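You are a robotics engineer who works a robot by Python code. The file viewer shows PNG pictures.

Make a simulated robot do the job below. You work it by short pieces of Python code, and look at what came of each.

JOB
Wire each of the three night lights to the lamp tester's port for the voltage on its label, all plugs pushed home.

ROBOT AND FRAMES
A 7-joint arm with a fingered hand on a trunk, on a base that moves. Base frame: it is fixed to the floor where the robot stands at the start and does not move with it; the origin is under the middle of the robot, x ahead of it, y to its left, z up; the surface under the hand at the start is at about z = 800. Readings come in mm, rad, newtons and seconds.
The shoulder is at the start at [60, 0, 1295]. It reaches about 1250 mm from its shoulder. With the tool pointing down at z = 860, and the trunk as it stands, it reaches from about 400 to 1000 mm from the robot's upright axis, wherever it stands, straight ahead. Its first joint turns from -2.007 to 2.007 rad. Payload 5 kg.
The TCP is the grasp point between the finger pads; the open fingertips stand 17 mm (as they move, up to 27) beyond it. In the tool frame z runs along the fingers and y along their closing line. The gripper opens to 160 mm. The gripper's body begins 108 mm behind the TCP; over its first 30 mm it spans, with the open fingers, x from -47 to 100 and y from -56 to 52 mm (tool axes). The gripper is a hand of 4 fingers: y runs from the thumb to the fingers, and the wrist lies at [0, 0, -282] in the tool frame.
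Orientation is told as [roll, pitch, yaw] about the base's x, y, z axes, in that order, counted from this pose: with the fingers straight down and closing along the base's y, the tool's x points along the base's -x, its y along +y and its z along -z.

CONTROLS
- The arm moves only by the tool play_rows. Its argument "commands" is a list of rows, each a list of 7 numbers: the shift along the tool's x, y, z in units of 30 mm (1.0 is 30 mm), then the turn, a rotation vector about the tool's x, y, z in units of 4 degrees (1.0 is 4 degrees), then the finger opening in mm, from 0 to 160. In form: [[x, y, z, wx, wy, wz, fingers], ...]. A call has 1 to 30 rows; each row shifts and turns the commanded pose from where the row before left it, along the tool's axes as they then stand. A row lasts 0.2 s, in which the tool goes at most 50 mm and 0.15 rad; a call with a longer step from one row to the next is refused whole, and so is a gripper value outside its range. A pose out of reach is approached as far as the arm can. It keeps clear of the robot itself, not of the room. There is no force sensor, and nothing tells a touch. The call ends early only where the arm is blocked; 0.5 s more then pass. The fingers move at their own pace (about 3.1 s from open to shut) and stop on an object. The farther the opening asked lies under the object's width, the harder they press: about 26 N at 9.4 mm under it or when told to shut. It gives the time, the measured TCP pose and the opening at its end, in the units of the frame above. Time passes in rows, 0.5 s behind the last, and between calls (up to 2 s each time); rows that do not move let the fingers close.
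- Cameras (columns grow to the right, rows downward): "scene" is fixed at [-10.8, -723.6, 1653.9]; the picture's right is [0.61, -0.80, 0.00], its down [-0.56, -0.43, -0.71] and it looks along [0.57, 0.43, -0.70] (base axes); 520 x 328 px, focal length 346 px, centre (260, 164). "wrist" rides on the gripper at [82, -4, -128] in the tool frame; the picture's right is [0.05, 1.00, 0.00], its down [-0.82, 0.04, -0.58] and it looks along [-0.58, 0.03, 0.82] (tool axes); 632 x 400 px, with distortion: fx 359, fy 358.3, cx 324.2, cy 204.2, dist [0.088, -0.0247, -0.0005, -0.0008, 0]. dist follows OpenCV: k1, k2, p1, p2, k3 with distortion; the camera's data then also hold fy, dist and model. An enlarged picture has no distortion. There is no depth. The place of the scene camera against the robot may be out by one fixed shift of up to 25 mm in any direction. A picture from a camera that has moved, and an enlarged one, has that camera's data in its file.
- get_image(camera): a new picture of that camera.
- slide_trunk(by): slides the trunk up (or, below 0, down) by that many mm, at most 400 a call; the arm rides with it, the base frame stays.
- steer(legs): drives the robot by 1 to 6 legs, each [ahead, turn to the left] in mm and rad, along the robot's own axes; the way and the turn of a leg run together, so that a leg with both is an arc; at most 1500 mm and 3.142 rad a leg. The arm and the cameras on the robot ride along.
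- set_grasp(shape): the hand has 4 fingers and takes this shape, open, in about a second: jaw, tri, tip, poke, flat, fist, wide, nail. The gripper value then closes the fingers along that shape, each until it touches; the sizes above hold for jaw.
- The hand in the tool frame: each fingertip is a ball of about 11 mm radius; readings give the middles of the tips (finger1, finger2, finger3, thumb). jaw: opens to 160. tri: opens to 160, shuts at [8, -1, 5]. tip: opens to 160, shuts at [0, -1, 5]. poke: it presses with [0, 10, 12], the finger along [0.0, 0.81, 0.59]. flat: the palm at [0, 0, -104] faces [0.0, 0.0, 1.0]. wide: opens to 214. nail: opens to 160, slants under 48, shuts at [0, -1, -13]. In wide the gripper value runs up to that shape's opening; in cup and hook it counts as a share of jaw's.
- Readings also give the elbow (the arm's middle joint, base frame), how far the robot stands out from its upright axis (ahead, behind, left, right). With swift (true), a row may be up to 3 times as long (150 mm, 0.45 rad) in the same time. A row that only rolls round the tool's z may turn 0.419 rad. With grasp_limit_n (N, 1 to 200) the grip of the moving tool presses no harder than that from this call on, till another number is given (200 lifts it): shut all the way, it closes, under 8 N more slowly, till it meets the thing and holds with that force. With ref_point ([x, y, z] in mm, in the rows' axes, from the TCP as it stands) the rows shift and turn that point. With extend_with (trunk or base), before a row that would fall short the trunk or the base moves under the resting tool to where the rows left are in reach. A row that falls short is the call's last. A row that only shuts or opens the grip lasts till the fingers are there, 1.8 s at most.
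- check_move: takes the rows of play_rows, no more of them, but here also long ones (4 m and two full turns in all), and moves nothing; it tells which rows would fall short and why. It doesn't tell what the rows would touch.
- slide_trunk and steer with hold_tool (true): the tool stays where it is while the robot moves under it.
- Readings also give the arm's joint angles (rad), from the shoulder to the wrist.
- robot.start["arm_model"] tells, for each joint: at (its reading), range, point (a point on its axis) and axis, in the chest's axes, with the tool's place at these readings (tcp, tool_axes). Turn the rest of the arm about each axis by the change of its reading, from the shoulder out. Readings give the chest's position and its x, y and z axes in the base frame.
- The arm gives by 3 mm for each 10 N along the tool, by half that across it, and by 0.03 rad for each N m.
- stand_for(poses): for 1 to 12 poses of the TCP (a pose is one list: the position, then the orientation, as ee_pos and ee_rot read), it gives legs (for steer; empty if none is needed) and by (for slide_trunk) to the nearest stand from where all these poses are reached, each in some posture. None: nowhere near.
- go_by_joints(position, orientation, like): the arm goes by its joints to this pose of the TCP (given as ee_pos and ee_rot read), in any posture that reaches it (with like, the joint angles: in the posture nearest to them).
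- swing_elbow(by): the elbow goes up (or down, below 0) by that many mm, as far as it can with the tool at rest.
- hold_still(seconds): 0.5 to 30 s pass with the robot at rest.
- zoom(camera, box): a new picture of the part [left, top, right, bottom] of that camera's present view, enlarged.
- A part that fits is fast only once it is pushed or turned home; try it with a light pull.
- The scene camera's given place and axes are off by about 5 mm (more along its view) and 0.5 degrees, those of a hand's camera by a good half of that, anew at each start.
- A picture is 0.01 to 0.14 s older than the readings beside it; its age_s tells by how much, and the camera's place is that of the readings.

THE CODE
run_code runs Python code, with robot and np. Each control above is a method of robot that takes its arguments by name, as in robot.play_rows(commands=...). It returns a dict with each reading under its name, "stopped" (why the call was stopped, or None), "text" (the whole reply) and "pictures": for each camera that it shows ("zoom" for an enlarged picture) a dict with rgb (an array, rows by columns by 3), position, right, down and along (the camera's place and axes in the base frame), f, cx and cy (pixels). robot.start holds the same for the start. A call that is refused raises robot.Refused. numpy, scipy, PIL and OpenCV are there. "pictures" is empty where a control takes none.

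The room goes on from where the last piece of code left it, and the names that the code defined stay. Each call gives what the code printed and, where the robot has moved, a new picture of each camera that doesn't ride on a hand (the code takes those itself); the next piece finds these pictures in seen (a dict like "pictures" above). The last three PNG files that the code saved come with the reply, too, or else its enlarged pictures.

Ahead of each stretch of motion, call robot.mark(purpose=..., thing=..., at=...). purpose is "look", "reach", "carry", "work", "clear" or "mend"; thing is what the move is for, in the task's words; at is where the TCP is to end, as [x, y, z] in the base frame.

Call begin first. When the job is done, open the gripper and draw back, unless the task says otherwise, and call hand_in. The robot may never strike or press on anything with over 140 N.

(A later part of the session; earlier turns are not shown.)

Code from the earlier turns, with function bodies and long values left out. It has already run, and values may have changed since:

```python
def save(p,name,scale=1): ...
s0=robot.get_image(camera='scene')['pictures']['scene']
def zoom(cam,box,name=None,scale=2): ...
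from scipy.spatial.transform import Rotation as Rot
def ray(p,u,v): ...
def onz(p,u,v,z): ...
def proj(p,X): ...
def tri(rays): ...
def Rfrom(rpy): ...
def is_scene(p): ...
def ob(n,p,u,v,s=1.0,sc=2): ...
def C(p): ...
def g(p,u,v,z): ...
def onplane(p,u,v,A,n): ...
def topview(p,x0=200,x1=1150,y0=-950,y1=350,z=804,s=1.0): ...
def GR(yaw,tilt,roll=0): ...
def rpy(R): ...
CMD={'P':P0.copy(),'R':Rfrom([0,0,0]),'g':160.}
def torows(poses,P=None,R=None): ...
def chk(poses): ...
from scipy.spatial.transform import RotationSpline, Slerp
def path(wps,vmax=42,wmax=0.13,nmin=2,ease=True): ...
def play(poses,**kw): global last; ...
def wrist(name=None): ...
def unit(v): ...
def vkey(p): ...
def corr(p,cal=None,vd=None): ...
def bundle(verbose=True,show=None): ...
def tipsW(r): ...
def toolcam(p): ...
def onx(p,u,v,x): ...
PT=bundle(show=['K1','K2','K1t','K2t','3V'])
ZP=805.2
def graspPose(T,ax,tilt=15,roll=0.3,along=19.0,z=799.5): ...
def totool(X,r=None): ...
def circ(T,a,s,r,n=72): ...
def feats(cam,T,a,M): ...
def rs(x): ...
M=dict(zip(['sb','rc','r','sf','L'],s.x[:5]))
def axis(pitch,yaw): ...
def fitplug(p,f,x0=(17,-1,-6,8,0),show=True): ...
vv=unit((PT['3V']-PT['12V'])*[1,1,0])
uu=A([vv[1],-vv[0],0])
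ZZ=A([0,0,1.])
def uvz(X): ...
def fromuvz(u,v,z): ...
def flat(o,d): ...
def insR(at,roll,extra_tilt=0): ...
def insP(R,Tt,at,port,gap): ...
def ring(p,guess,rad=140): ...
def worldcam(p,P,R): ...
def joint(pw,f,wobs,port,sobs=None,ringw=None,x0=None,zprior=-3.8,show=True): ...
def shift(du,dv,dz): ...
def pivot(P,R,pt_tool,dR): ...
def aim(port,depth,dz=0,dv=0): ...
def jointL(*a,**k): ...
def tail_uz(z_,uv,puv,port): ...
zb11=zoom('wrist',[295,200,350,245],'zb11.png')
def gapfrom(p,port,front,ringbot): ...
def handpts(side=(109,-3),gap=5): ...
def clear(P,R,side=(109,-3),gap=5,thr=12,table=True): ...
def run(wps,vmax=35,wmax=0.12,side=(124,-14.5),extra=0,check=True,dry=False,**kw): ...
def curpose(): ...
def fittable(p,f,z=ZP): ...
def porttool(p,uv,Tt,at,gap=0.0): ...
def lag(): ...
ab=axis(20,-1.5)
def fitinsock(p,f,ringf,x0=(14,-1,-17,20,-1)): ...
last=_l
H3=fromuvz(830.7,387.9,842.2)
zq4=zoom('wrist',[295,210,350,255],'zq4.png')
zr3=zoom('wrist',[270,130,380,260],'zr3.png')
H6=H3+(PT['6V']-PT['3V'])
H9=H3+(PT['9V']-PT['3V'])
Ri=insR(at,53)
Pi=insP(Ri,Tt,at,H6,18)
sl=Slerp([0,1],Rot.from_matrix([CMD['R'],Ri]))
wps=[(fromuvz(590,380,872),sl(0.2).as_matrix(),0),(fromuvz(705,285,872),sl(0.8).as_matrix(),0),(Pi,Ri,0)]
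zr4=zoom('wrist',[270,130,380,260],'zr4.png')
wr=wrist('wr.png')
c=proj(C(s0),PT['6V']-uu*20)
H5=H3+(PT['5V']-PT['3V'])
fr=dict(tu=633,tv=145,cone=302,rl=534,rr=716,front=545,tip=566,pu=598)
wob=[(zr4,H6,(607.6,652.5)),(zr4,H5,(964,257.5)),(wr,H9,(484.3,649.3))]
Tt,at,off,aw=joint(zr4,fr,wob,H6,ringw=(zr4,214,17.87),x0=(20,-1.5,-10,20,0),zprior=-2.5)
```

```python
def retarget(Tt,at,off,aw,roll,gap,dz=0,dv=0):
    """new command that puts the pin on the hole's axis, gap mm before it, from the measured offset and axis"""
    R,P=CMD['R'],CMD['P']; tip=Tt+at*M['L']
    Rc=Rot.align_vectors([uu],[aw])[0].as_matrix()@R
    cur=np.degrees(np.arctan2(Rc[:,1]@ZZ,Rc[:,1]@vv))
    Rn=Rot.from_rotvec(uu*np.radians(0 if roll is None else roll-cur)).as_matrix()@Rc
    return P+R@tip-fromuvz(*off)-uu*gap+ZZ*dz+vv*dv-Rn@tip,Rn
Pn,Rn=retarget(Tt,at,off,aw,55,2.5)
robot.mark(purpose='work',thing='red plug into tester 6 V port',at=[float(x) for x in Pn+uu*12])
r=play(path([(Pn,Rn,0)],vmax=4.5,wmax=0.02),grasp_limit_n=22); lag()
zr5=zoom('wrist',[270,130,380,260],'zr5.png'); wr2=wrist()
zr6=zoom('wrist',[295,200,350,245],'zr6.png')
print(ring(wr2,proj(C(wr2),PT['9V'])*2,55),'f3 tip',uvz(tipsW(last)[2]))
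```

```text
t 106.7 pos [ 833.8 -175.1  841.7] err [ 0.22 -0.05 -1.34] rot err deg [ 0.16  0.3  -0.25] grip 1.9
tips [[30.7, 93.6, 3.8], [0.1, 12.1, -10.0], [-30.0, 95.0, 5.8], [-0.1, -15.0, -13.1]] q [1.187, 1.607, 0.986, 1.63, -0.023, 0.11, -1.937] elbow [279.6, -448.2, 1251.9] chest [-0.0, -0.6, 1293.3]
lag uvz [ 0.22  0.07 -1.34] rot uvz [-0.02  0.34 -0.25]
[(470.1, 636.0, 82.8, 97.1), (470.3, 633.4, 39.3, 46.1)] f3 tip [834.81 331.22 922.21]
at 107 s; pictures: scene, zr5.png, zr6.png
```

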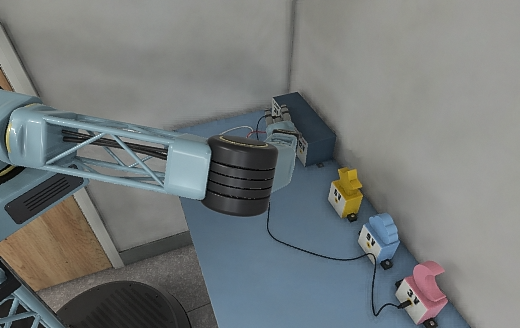

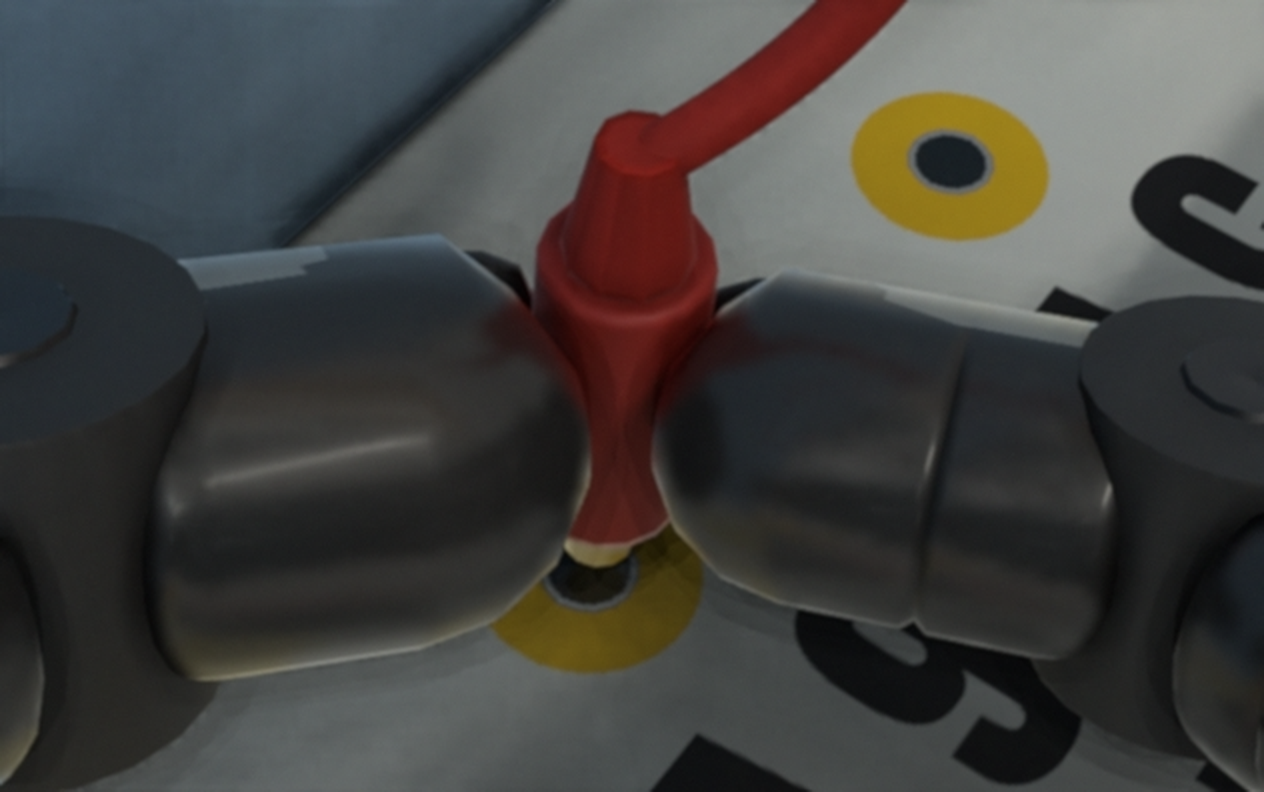

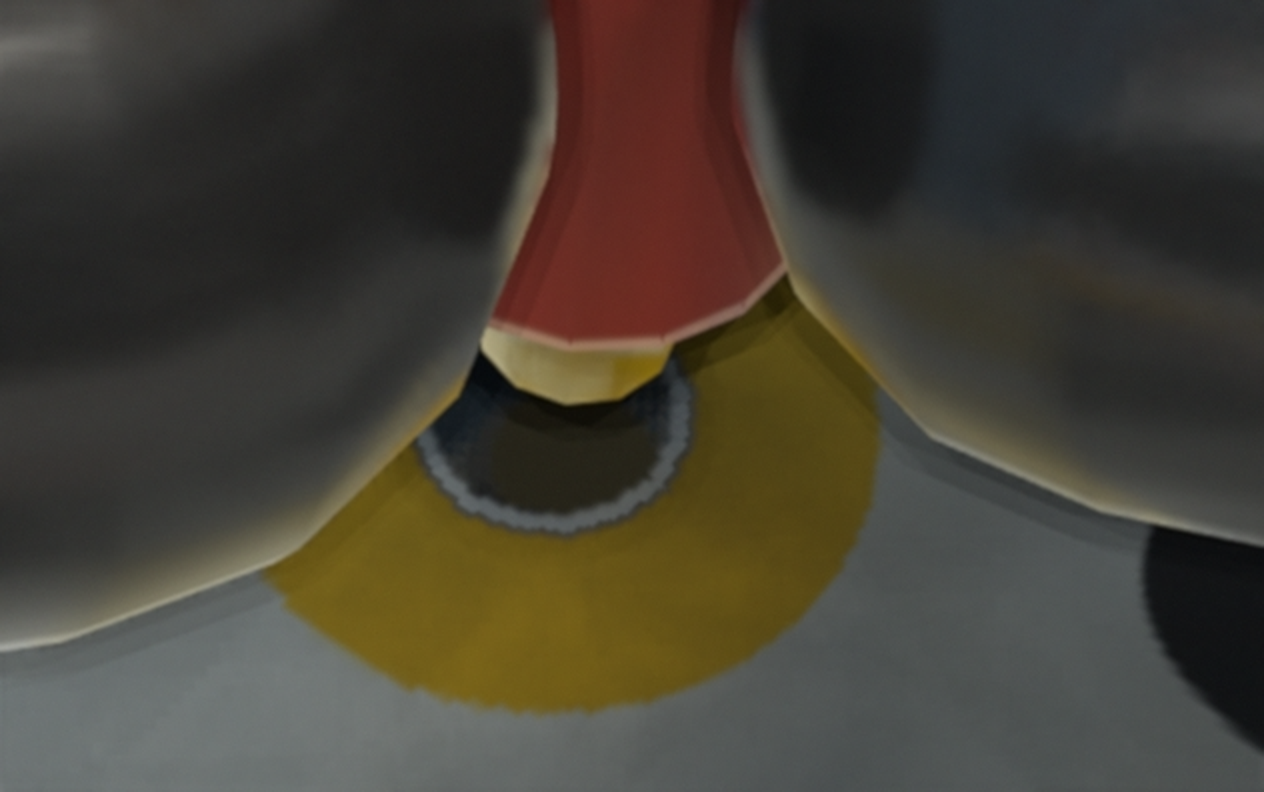

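```python
print(ring(zr5,(950,163),115))
fr=dict(tu=637,tv=144,cone=301,rl=536,rr=718,front=545,tip=566,pu=598)
wob=[(zr5,H6,(590,568)),(zr5,H5,(950.5,162)),(wr2,H9,(470.3,633.8))]
Tt,at,off,aw=joint(zr5,fr,wob,H6,x0=(20,-1.5,-10,20,0),zprior=-2.0)
```

```text
[(950.0, 166.3, 144.1, 197.4), (950.6, 162.1, 65.9, 89.2)]
dpose [ 0.32 -0.89  0.51] [ 0.03 -0.03  0.07] tail [20.69 -0.95 -8.6 ] pitch 19.8 yaw -0.5
res [ 0.2 -0.3  0.6 -0.4  0.2 -0.9  0.6  0.1  0.4 -0.7  0.8  0.5 -0.5  0.5 -0.5 -0.2 -0.8  0.4  0.2 -0.1  0.4]
tip-port (u,v,z) [-2.88  0.36  0.37] axis dev deg (v,z) [-0.41 -0.22]
at 107 s; pictures: none, as the robot has not moved
```

```python
R_=CMD['R']
r=play([(shift(1.5,-0.3,-0.3),R_,0),(shift(3.5,-0.3,-0.3),R_,0),(shift(5.8,-0.3,-0.1),R_,0),(shift(8,-0.3,0.2),R_,0),(shift(10,-0.3,0.5),R_,0)],grasp_limit_n=24); lag()
zr7=zoom('wrist',[270,130,380,260],'zr7.png'); wr3=wrist()
print(ring(wr3,proj(C(wr3),PT['9V'])*2,58),ring(zr7,proj(C(zr7),PT['5V'])*2,115))
```

```text
t 108.1 pos [ 841.  -180.8  841.8] err [-0.99 -0.33 -1.74] rot err deg [ 0.16  0.3  -0.25] grip 1.2
tips [[30.7, 93.6, 3.8], [0.1, 12.1, -10.0], [-30.0, 95.0, 5.8], [-0.1, -15.0, -13.1]] q [1.178, 1.609, 0.986, 1.606, -0.023, 0.127, -1.932] elbow [281.5, -444.4, 1253.1] chest [-0.4, -0.6, 1293.3]
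lag uvz [-0.67 -0.79 -1.74] rot uvz [-0.02  0.34 -0.25]
[(466.3, 616.6, 85.4, 101.4), (466.1, 613.5, 40.9, 47.7)] [(969.1, 92.0, 144.8, 204.0), (969.8, 87.4, 66.2, 91.8)]
at 108 s; pictures: scene, zr7.png
```

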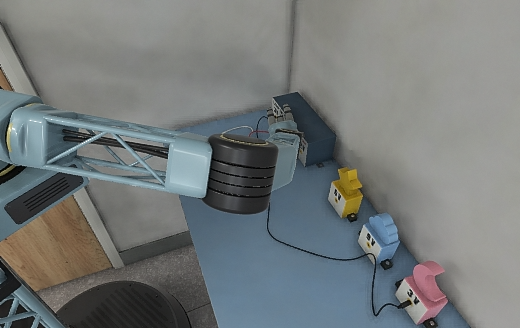

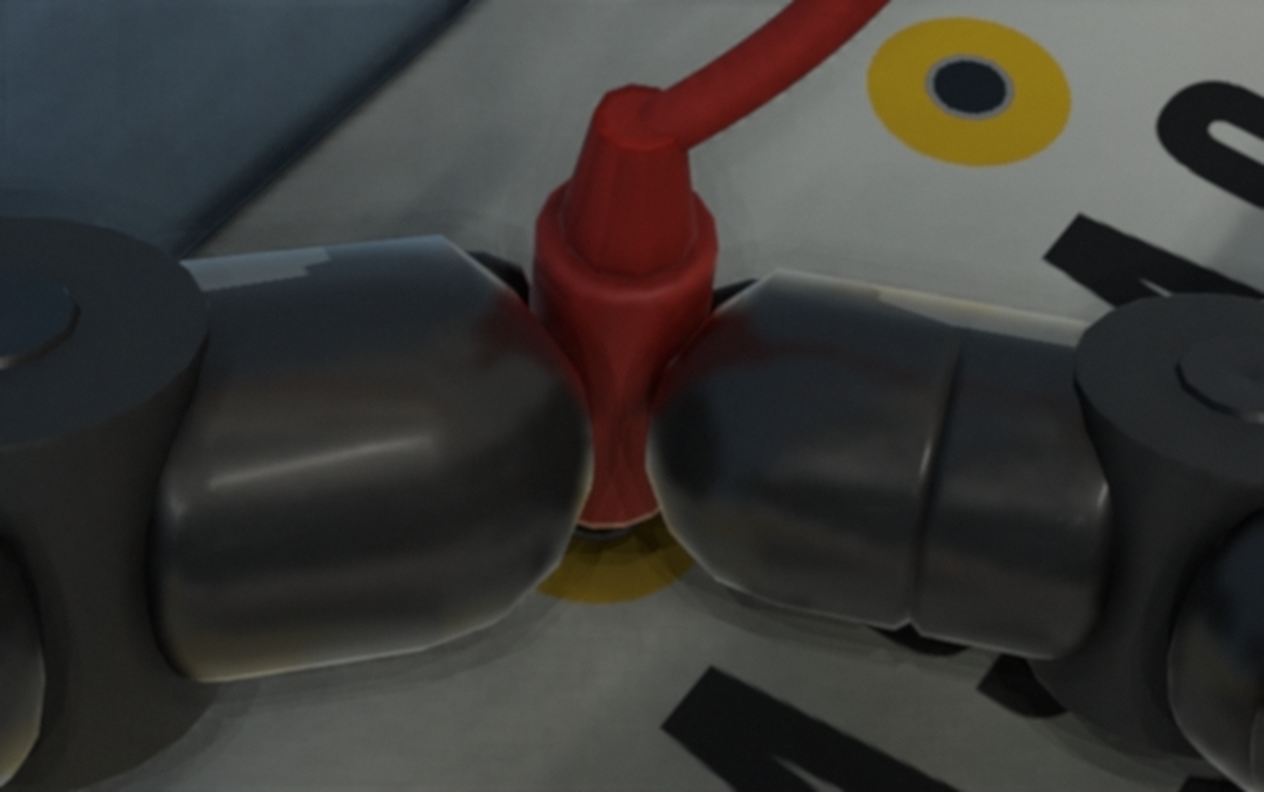

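```python
fr=dict(tu=636,tv=118,cone=277,rl=534,rr=718,front=527,pu=602)
wob=[(zr7,H5,(969.8,87.4)),(wr3,H9,(466.1,613.6)),(zr7,H6,(597,497))]
Tt,at,off,aw=joint(zr7,fr,wob,H6,x0=(20,-1.5,-10,20,0),zprior=-2.0)
print(gapfrom(zr7,H6,527,603)+0.55)
print(clear(curpose()[0]+uu*5,curpose()[1],side=(95,5),thr=9))
```

```text
dpose [-0.55 -1.04  0.62] [ 0.01 -0.01  0.1 ] tail [22.53 -1.18 -8.76] pitch 19.4 yaw 0.1
res [-0.3 -0.6  0.7 -0.1  0.4 -0.  -0.1  0.7  0.4 -0.6  0.1 -0.2 -0.4  0.7 -0.8 -0.5  0.5  0.1 -0.1  0.5]
tip-port (u,v,z) [ 4.03 -0.25  0.85] axis dev deg (v,z) [-0.38  0.45]
5.441720715110863
[('palm', 'tester', -0.3), ('f3', 'tester', 4.8), ('f2', 'tester', 4.7), ('th', 'tester', 3.2), ('th', 'table', 4.2)]
at 108 s; pictures: none, as the robot has not moved
```

```python
r=play([(shift(1.7,0,0),R_,0),(shift(3.4,0.1,0.1),R_,0),(shift(5.1,0.1,0.2),R_,0),(shift(6.8,0.1,0.3),R_,0)],grasp_limit_n=200); lag()
zr8=zoom('wrist',[270,120,380,250],'zr8.png'); wr4=wrist()
print(ring(wr4,proj(C(wr4),PT['9V'])*2,60),ring(zr8,proj(C(zr8),PT['5V'])*2,115))
```

```text
t 109.4 pos [ 846.7 -181.8  843. ] err [-1.16  2.09 -0.84] rot err deg [0.12 0.34 0.02] grip 0.5
tips [[30.7, 93.6, 3.8], [-0.4, 10.7, -11.2], [-30.0, 95.0, 5.8], [-0.1, -15.0, -13.1]] q [1.171, 1.609, 0.986, 1.587, -0.023, 0.141, -1.929] elbow [287.2, -442.4, 1250.3] chest [-0.5, -0.5, 1293.3]
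lag uvz [-2.08  1.19 -0.84] rot uvz [-0.08  0.35  0.02]
[(462.7, 608.7, 88.4, 102.0), (461.8, 606.6, 42.2, 48.8)] [(981.9, 115.1, 146.4, 204.9), (981.1, 110.2, 66.5, 94.0)]
at 109 s; pictures: scene, zr8.png
```

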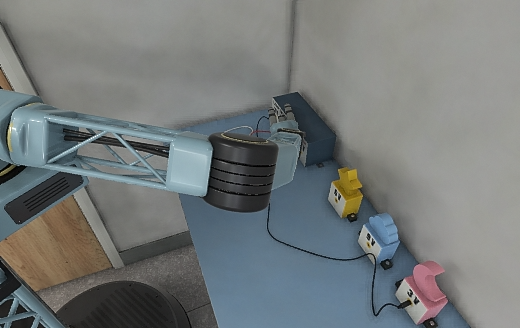

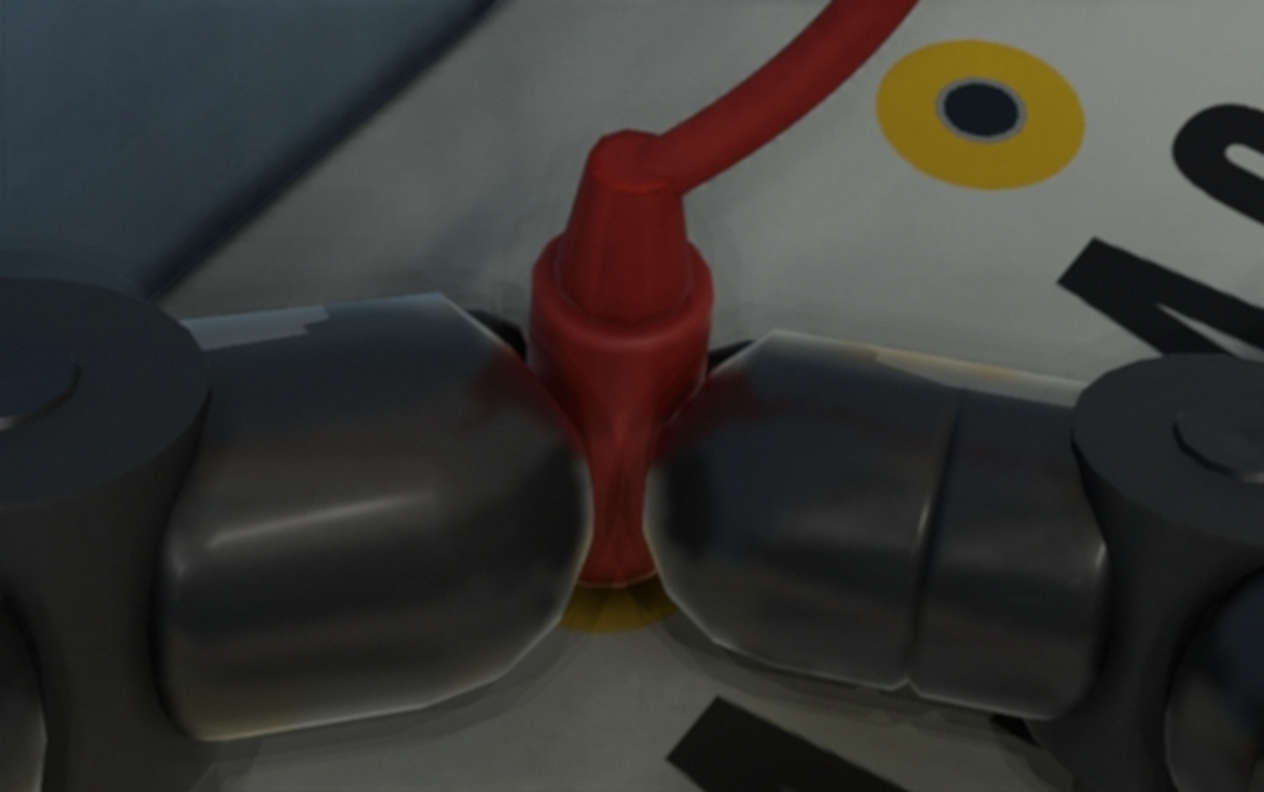

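```python
fr=dict(tu=628,tv=162,cone=322,rl=531,rr=713,front=587,pu=603)
wob=[(zr8,H5,(981.1,110.2)),(wr4,H9,(462,606.5))]
Tt,at,off,aw=joint(zr8,fr,wob,H6,x0=(20,-1.5,-10,20,0),zprior=-1.5)
dv=np.degrees(uvz(aw)[1:]); cv,cz=np.clip(np.radians(dv)*17,-0.8,0.8); print(cv,cz)
r=play([(shift(1.2,cv/2,cz/2+0.1),R_,0),(shift(2.4,cv,cz+0.3),R_,0)]); lag()
zr9=zoom('wrist',[270,120,380,250],'zr9.png')
zr10=zoom('wrist',[295,195,350,240],'zr10.png')
```

```text
dpose [-1.39 -1.59 -0.46] [ 0.06 -0.03  0.03] tail [22.77 -1.61 -7.03] pitch 16.8 yaw 0.8
res [ 0.2 -0.7  0.9 -0.6  0.3 -0.   0.1  1.   0.2 -0.2 -0.6  0.3 -1.7 -0.5 -0.4  0.3 -0.1  0.1]
tip-port (u,v,z) [9.58 0.13 0.85] axis dev deg (v,z) [-1.97  2.51]
-0.584094439427291 0.7438950548510095
t 109.9 pos [ 846.9 -182.1  843.2] err [-2.71  3.53 -1.69] rot err deg [0.2  0.42 0.02] grip 0.5
tips [[30.7, 93.6, 3.8], [-0.4, 10.7, -11.2], [-30.0, 95.0, 5.8], [-0.1, -15.0, -13.1]] q [1.169, 1.609, 0.986, 1.585, -0.023, 0.143, -1.927] elbow [287.6, -445.3, 1251.1] chest [-0.7, -0.5, 1293.3]
lag uvz [-4.15  1.63 -1.69] rot uvz [-0.04  0.46  0.02]
at 110 s; pictures: scene, zr9.png, zr10.png
```

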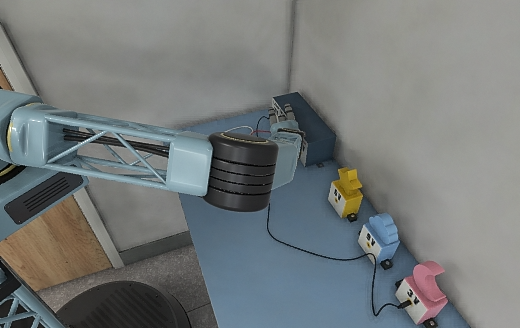

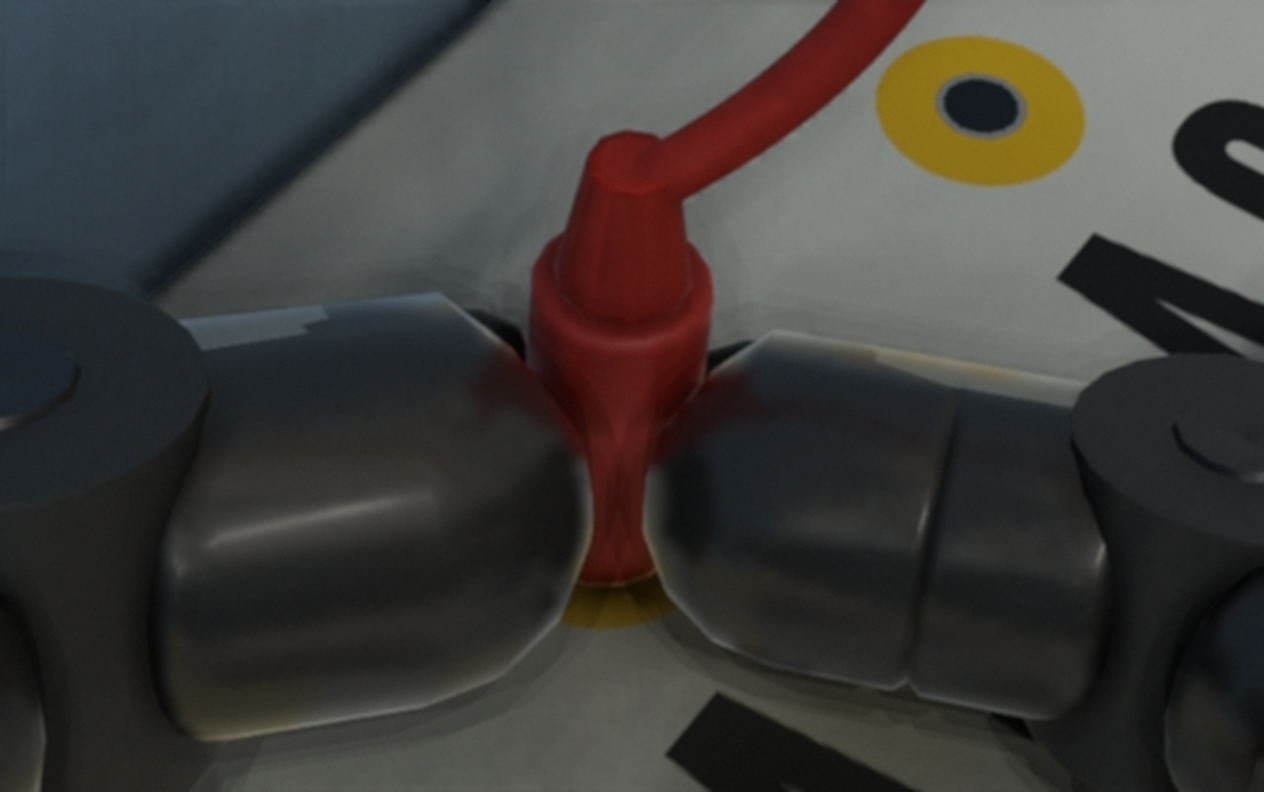

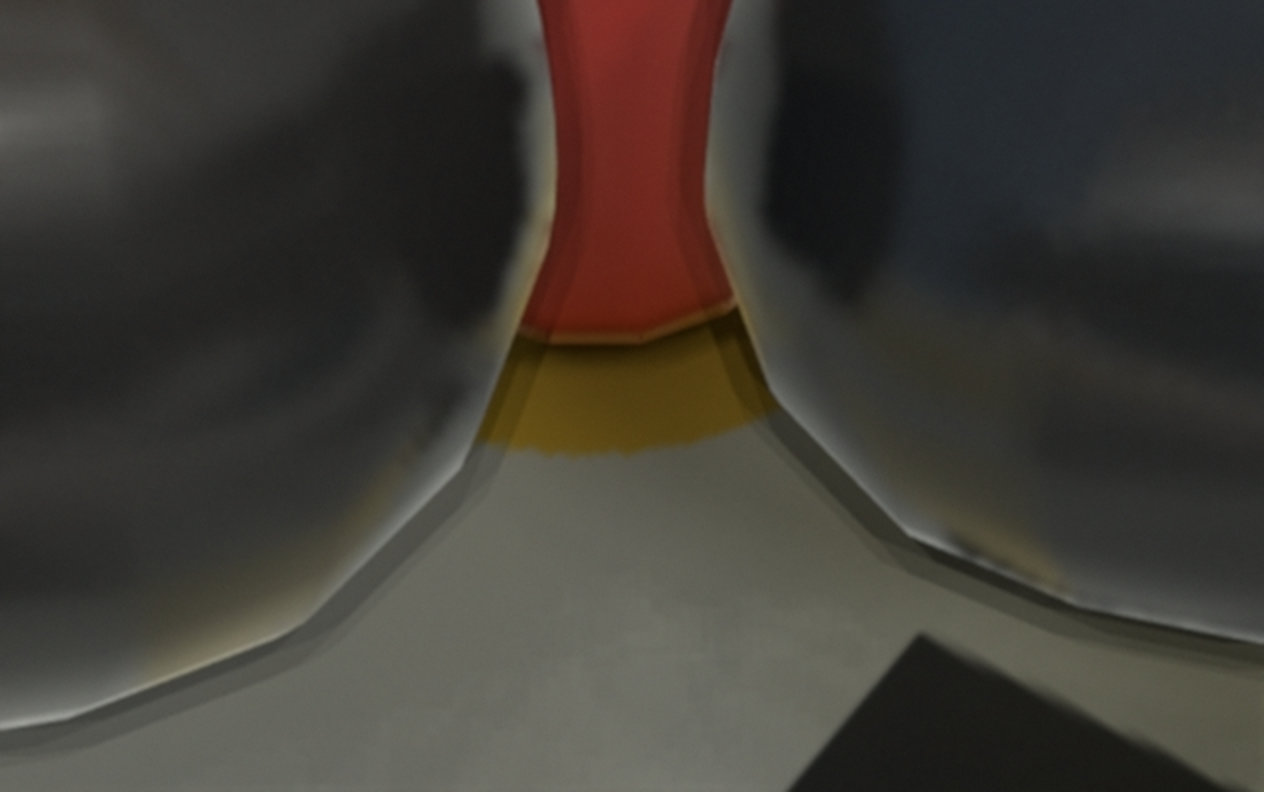

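```python
def gap2(p,port,front,ringbot):
    cam=C(p); rb=(proj(cam,circ(port,uu,0,8.935,360))*2)[:,1].max()
    f=lambda g_:(proj(cam,circ(port,uu,-g_,M['r']-0.3,360))*2)[:,1].max()
    gs=np.linspace(-2,8,101); return round(float(np.interp(ringbot-front,[rb-f(x) for x in gs],gs)),2)
def edges(p,x,y0,y1):
    im=np.asarray(p['rgb']).astype(float); col=im[int(y0/2):int(y1/2),int(x/2)-6:int(x/2)+7].mean(1)
    yel=(col[:,1]-col[:,2])/(col.sum(1)+1); ys=np.arange(int(y0/2),int(y1/2))*2+1
    m=yel>0.55*yel.max(); return ys[m].min()-1,ys[m].max()+1
print('3V home',gap2(zq4,H3,560,673),'3V short',gap2(zb11,H3,598,703),'red',gap2(zr10,H6,346,457))
print(edges(zq4,585,500,720),edges(zb11,590,540,740),edges(zr10,595,300,500))
```

```text
3V home -0.52 3V short 0.48 red -0.23
(np.int64(540), np.int64(670)) (np.int64(580), np.int64(700)) (np.int64(334), np.int64(452))
at 110 s; pictures: none, as the robot has not moved
```

```python
r=play([(shift(0,-0.4,0.4),R_,0),(shift(0,-0.7,0.8),R_,0)]); lag()
zr11=zoom('wrist',[295,195,350,240],'zr11.png')
r=play([(shift(-2.5,0.4,-0.5),R_,0),(shift(-5.0,0.7,-1.0),R_,0)]); lag()
zr12=zoom('wrist',[295,195,350,240],'zr12.png')
zr13=zoom('wrist',[270,120,380,250],'zr13.png')
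```

```text
t 110.6 pos [ 846.7 -184.2  843.2] err [-2.55  2.03 -2.49] rot err deg [ 0.13  0.5  -0.06] grip 0.0
tips [[30.7, 93.6, 3.8], [-0.4, 10.7, -11.2], [-30.0, 95.0, 5.8], [-0.1, -15.0, -13.1]] q [1.169, 1.607, 0.986, 1.583, -0.023, 0.145, -1.927] elbow [289.4, -444.2, 1253.4] chest [-0.5, -0.5, 1293.3]
lag uvz [-3.24  0.42 -2.49] rot uvz [-0.15  0.49 -0.06]
t 111.2 pos [ 846.6 -184.2  843.3] err [ 1.27 -1.15 -1.39] rot err deg [ 0.11  0.26 -0.2 ] grip 0.0
tips [[30.7, 93.6, 3.8], [-0.4, 10.7, -11.2], [-30.0, 95.0, 5.8], [-0.1, -15.0, -13.1]] q [1.173, 1.607, 0.988, 1.588, -0.024, 0.138, -1.927] elbow [286.6, -443.3, 1250.7] chest [0.1, -0.7, 1293.3]
lag uvz [ 1.68 -0.33 -1.39] rot uvz [-0.04  0.28 -0.2 ]
at 111 s; pictures: scene, zr11.png, zr12.png, zr13.png
```

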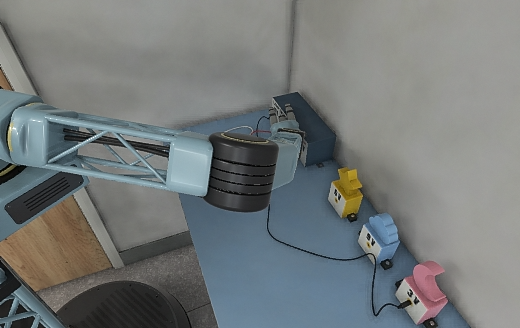

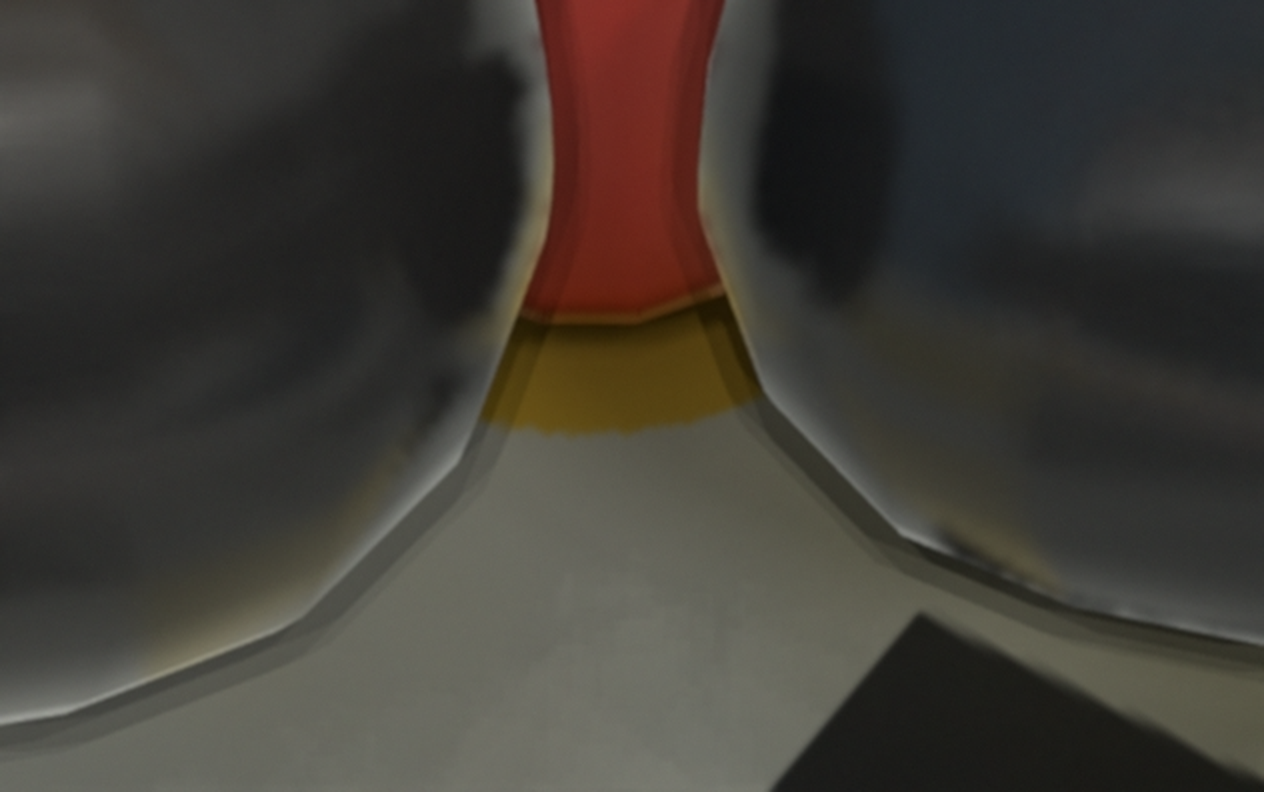

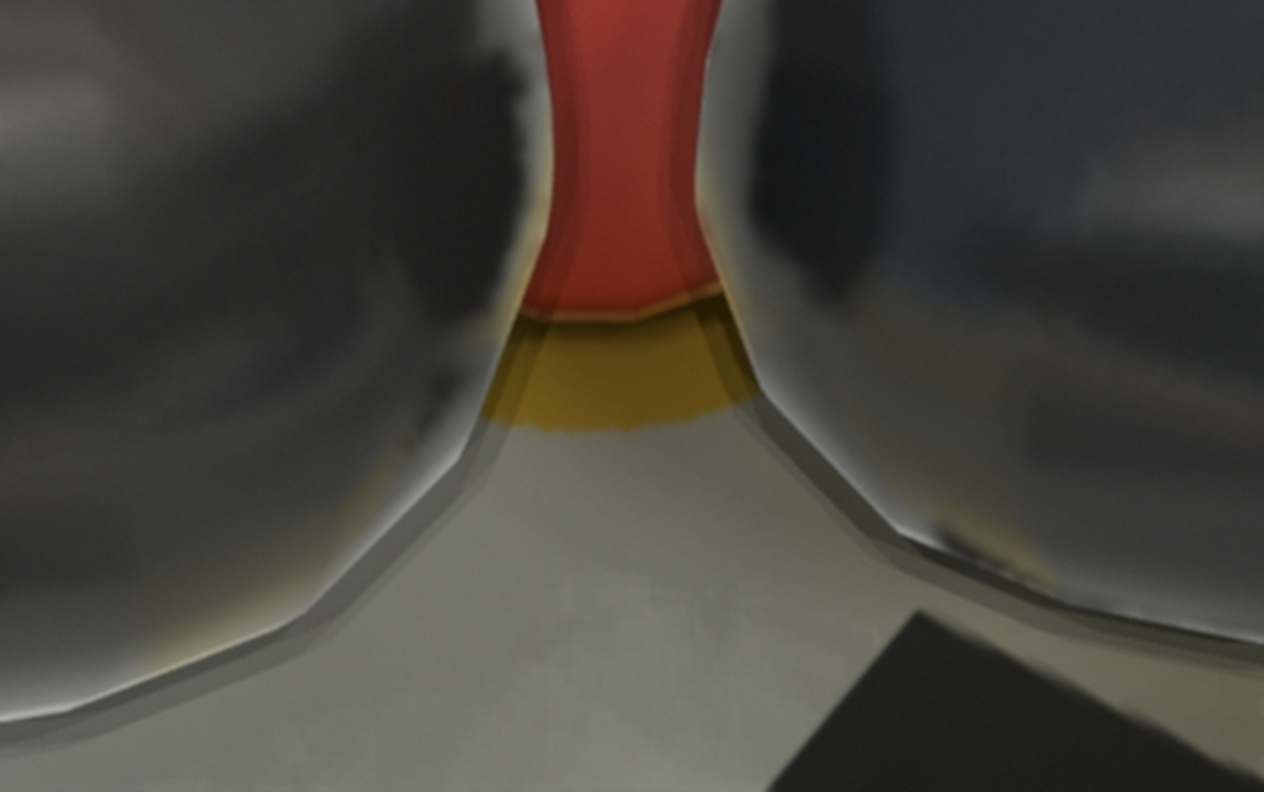

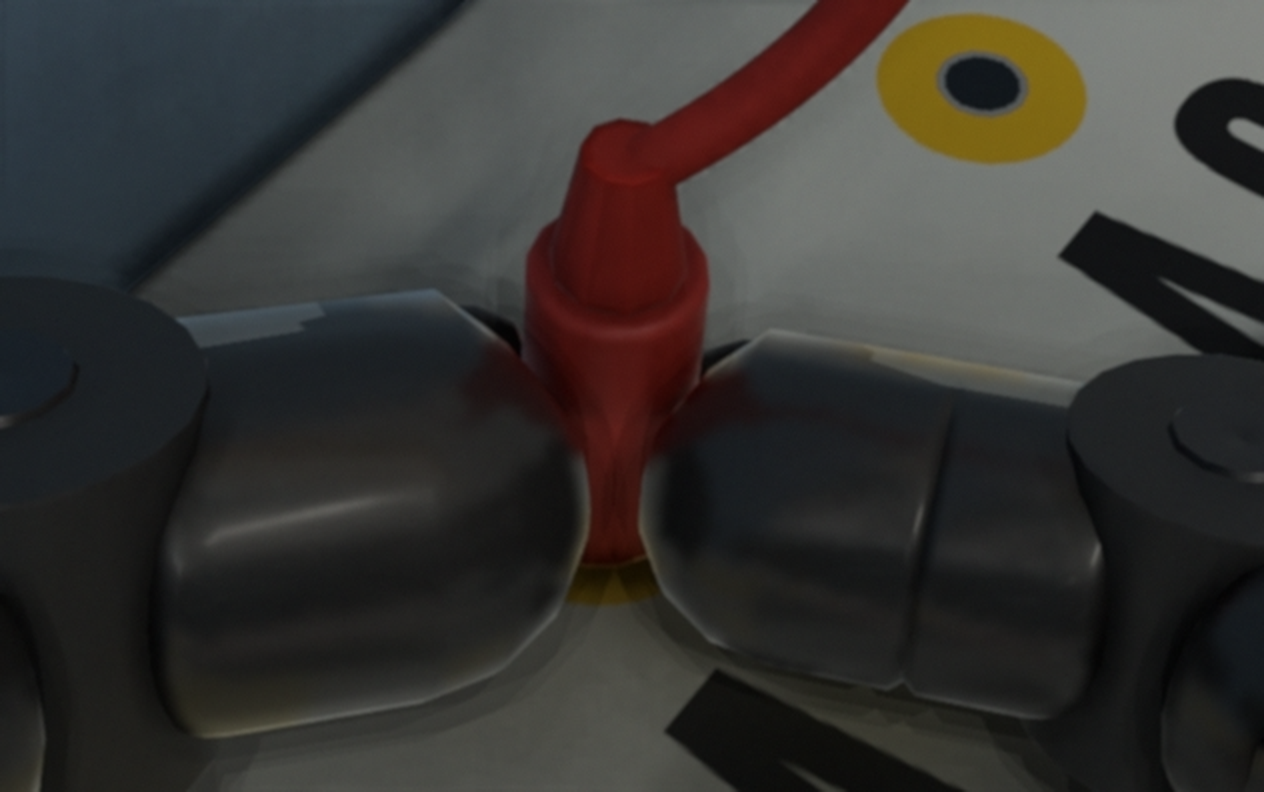

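```python
robot.mark(purpose='clear',thing='red plug in tester 6 V port',at=[float(x) for x in fromuvz(720,250,915)])
r=play([(shift(0.8,0,0),R_,12)]*2,grasp_limit_n=6)
up=-R_[:,2]
Ru=insR(ab,20)
r=run([(CMD['P']+up*22,R_,14),(fromuvz(725,255,915),Ru,16)],vmax=22)
c2=proj(C(s0),PT['6V']-uu*15)
zs22=zoom('scene',[int(c2[0]-14),int(c2[1]-9),int(c2[0]+14),int(c2[1]+9)],'zs22.png')
zs23=zoom('scene',[165,110,295,192],'zs23.png')
```

```text
t 112.9 pos [ 847.2 -182.9  843.3] err [ 1.18  0.57 -1.39] rot err deg [ 0.11  0.26 -0.08] grip 12.4
tips [[30.0, 123.9, -15.0], [-0.3, 16.8, -12.5], [-30.4, 124.5, -14.8], [0.3, -19.4, -13.6]] q [1.171, 1.609, 0.99, 1.587, -0.024, 0.138, -1.927] elbow [289.8, -445.0, 1249.1] chest [-0.2, -0.7, 1293.3]
8 rows; near: {('palm', 'tester'): 1.0, ('f2', 'tester'): 6.4, ('th', 'tester'): 4.7, ('th', 'table'): 6.5}
t 115.2 pos [ 753.8 -156.7  914.4] err [ 1.28 -0.62 -0.6 ] rot err deg [ 0.19 -0.06 -0.15] grip 15.6
tips [[30.6, 125.3, -15.5], [0.2, 18.0, -11.6], [-30.4, 122.2, -11.7], [0.1, -20.2, -13.5]] q [0.656, 0.915, 0.415, 1.96, 0.206, -0.089, -1.658] elbow [403.9, -241.5, 1561.4] chest [-0.1, -0.5, 1293.3]
at 115 s; pictures: scene, zs22.png, zs23.png
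```

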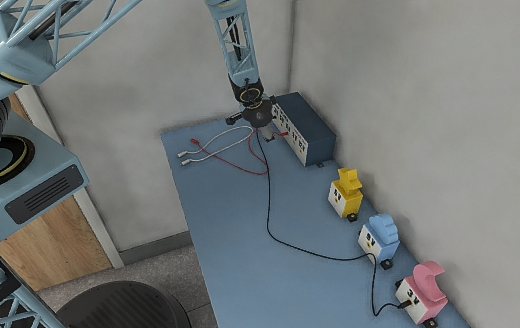

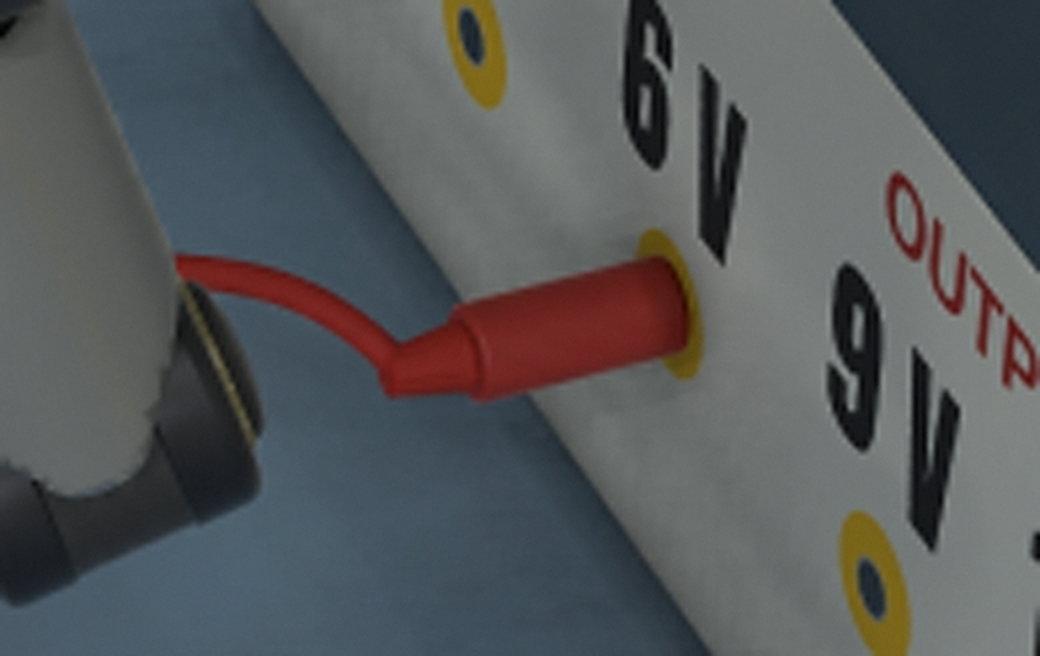

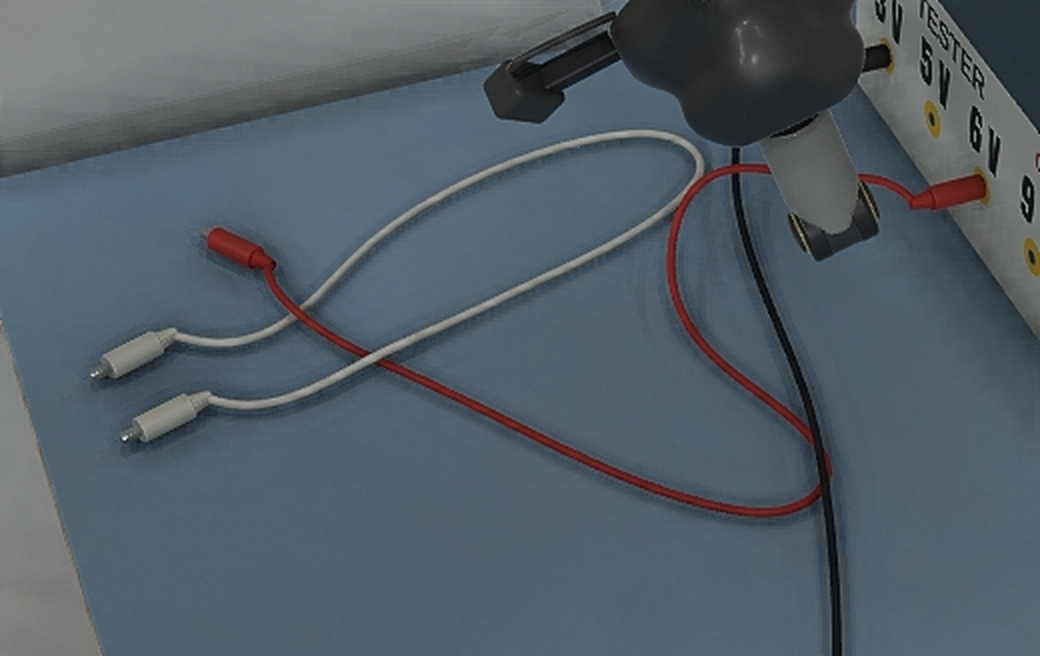

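```python
zs24=zoom('scene',[170,145,210,171],'zs24.png')
def yawpath(y0,y1,t0,t1,r0,r1,Ps,gr):
    n=len(Ps); return [(Ps[i],GR(y0+(y1-y0)*(i+1)/n,t0+(t1-t0)*(i+1)/n,r0+(r1-r0)*(i+1)/n),gr) for i in range(n)]
TB=g(zs23,207,397,ZP); FB=g(zs23,126,437,ZP); TA=g(zs23,174,334,ZP); FA=g(zs23,95,373,ZP)
print(TB,FB,TA,FA)
axB=unit(FB-TB); yB=np.degrees(np.arctan2(axB[1],axB[0]))-360; print(yB)
Pg,Rg=graspPose(TB,axB,tilt=18,roll=0.3,along=16,z=807)
Ph=Pg+[0,0,24]; P_=CMD['P']
wps=yawpath(-31,yB,20,18,20,0.3,[P_+(Ph-P_)*0.3+[0,0,30],P_+(Ph-P_)*0.7+[0,0,35],Ph],16)
run(wps,wmax=0.13,dry=True)
ps=path(wps,wmax=0.13); Pf,Rf=graspPose(TB,axB,tilt=32,roll=5.5,along=21.6,z=800); chk(ps+[(Pf+Rg[:,1]*27,Rf,16)])
```

```text
[558.93  26.15 805.2 ] [519.07  36.06 805.2 ] [579.72  68.44 805.2 ] [539.59  77.71 805.2 ]
-193.95989787588218
23 rows; near: {}
every row is in reach
fingertips at the last pose, as now bent (base frame): [[546.0, -99.0, 837.0], [543.0, 12.0, 843.0], [490.0, -82.0, 852.0], [553.0, 49.0, 845.0]]
every row is in reach
fingertips at the last pose, as now bent (base frame): [[534.0, -123.0, 809.0], [534.0, -12.0, 812.0], [485.0, -105.0, 838.0], [544.0, 25.0, 810.0]]
at 115 s; pictures: scene, zs24.png
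```

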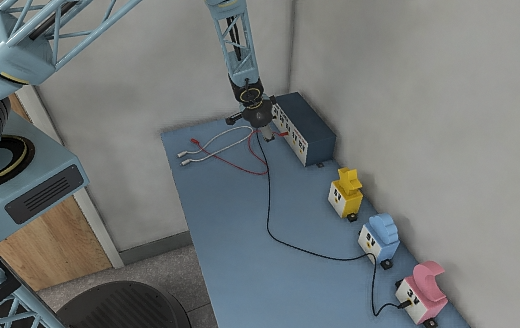

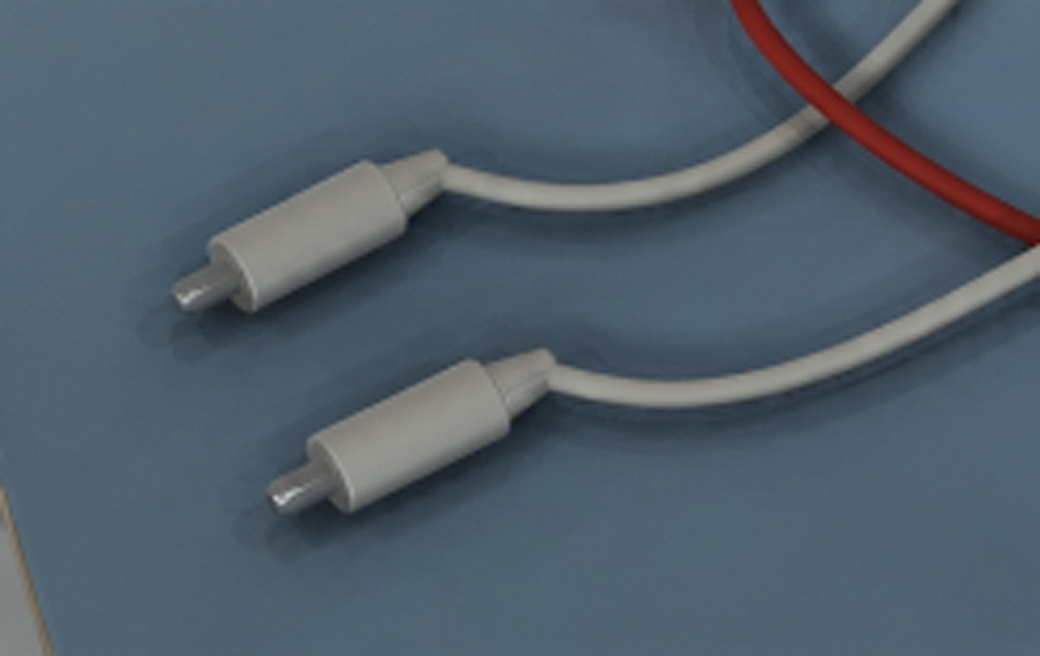

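```python
robot.mark(purpose='reach',thing='white cable plug',at=[float(x) for x in Pg])
r=run(wps,wmax=0.13); lag()
zw4=zoom('wrist',[190,80,410,220],'zw4.png')
```

```text
23 rows; near: {}
t 120.4 pos [543.7  31.9 831.6] err [0.37 2.19 0.6 ] rot err deg [ 0.09  0.03 -0.21] grip 15.6
tips [[30.6, 125.3, -15.5], [0.2, 18.0, -11.6], [-29.7, 125.9, -15.3], [0.1, -20.2, -13.5]] q [0.379, 1.047, 0.473, 1.976, 2.496, -0.607, -0.773] elbow [488.4, -147.5, 1508.8] chest [0.3, -0.5, 1294.0]
lag uvz [-0.82  2.06  0.6 ] rot uvz [ 0.06  0.07 -0.21]
at 120 s; pictures: scene, zw4.png
```

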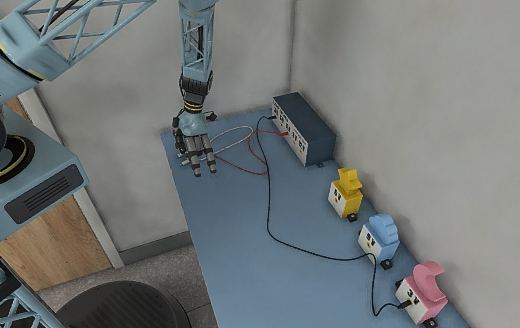

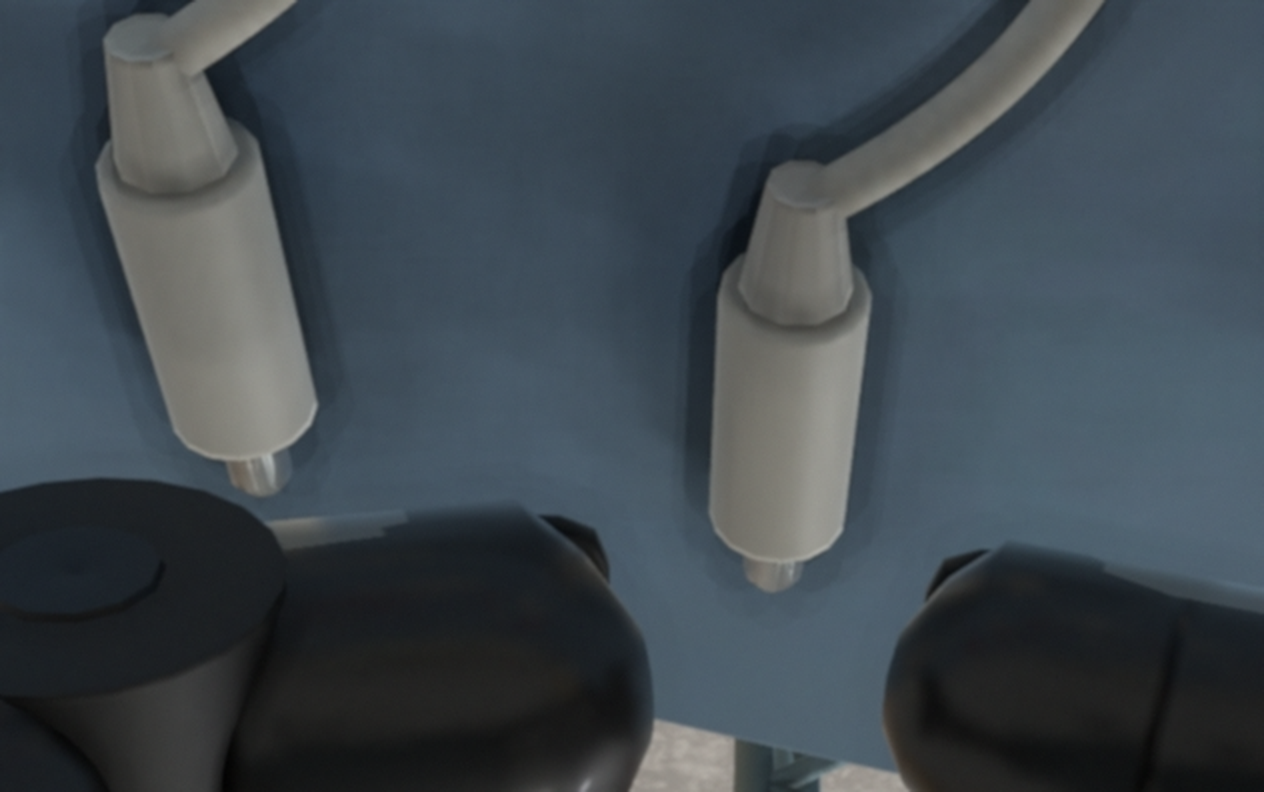

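```python
TA,axA=fittable(zw4,dict(tu=143,tv=40,cone=194,rl=96,rr=262,front=460,tip=497,pu=260))
TB,axB=fittable(zw4,dict(tu=802,tv=186,cone=326,rl=718,rr=871,front=563,tip=591,pu=773))
Pg,Rg=graspPose(TB,axB,tilt=18,roll=0.3,along=16,z=807.2)
side=unit(Rg[:,1]*[1,1,0]); print('spacing',(TB-TA)@side)
Pf,Rf=graspPose(TB+side*22,axB,tilt=32,roll=5.5,along=20,z=815)
ps=path([(Pg+[0,0,10],Rg,13),(Pg,Rg,12)],vmax=8)
CMD0=dict(CMD); CMD.update(P=Pg,R=Rg,g=12); ps+=path([(Pg+side*25,Rg,12)],vmax=5.5)
CMD.update(P=Pg+side*25,R=Rg,g=12); ps+=path([(Pf,Rf,17)],vmax=5,wmax=0.07); CMD.update(CMD0)
r=play(ps); lag()
zw5=zoom('wrist',[150,100,410,260],'zw5.png')
```

```text
tail [581.41  68.22] yaw 168.3 res [ 3.9  1.9 -2.2 -0.8 -4.3 -1.3  1.4  1.3]
tail [560.77  25.46] yaw 166.5 res [ 0.1  1.4 -1.7  1.5 -1.6 -2.3  2.5  0. ]
spacing 46.39426606437494
t 123.8 pos [537.9   9.4 815.1] err [1.78 0.97 0.07] rot err deg [ 0.29 -0.06  0.24] grip 16.6
tips [[30.6, 125.3, -15.5], [-0.6, 19.3, -11.4], [-30.5, 124.7, -15.3], [0.5, -20.9, -14.0]] q [0.429, 1.199, 0.538, 1.78, 2.538, -0.951, -0.836] elbow [504.0, -175.3, 1445.4] chest [-0.8, 0.5, 1293.7]
lag uvz [1.02 1.75 0.07] rot uvz [0.28 0.09 0.24]
at 124 s; pictures: scene, zw5.png
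```

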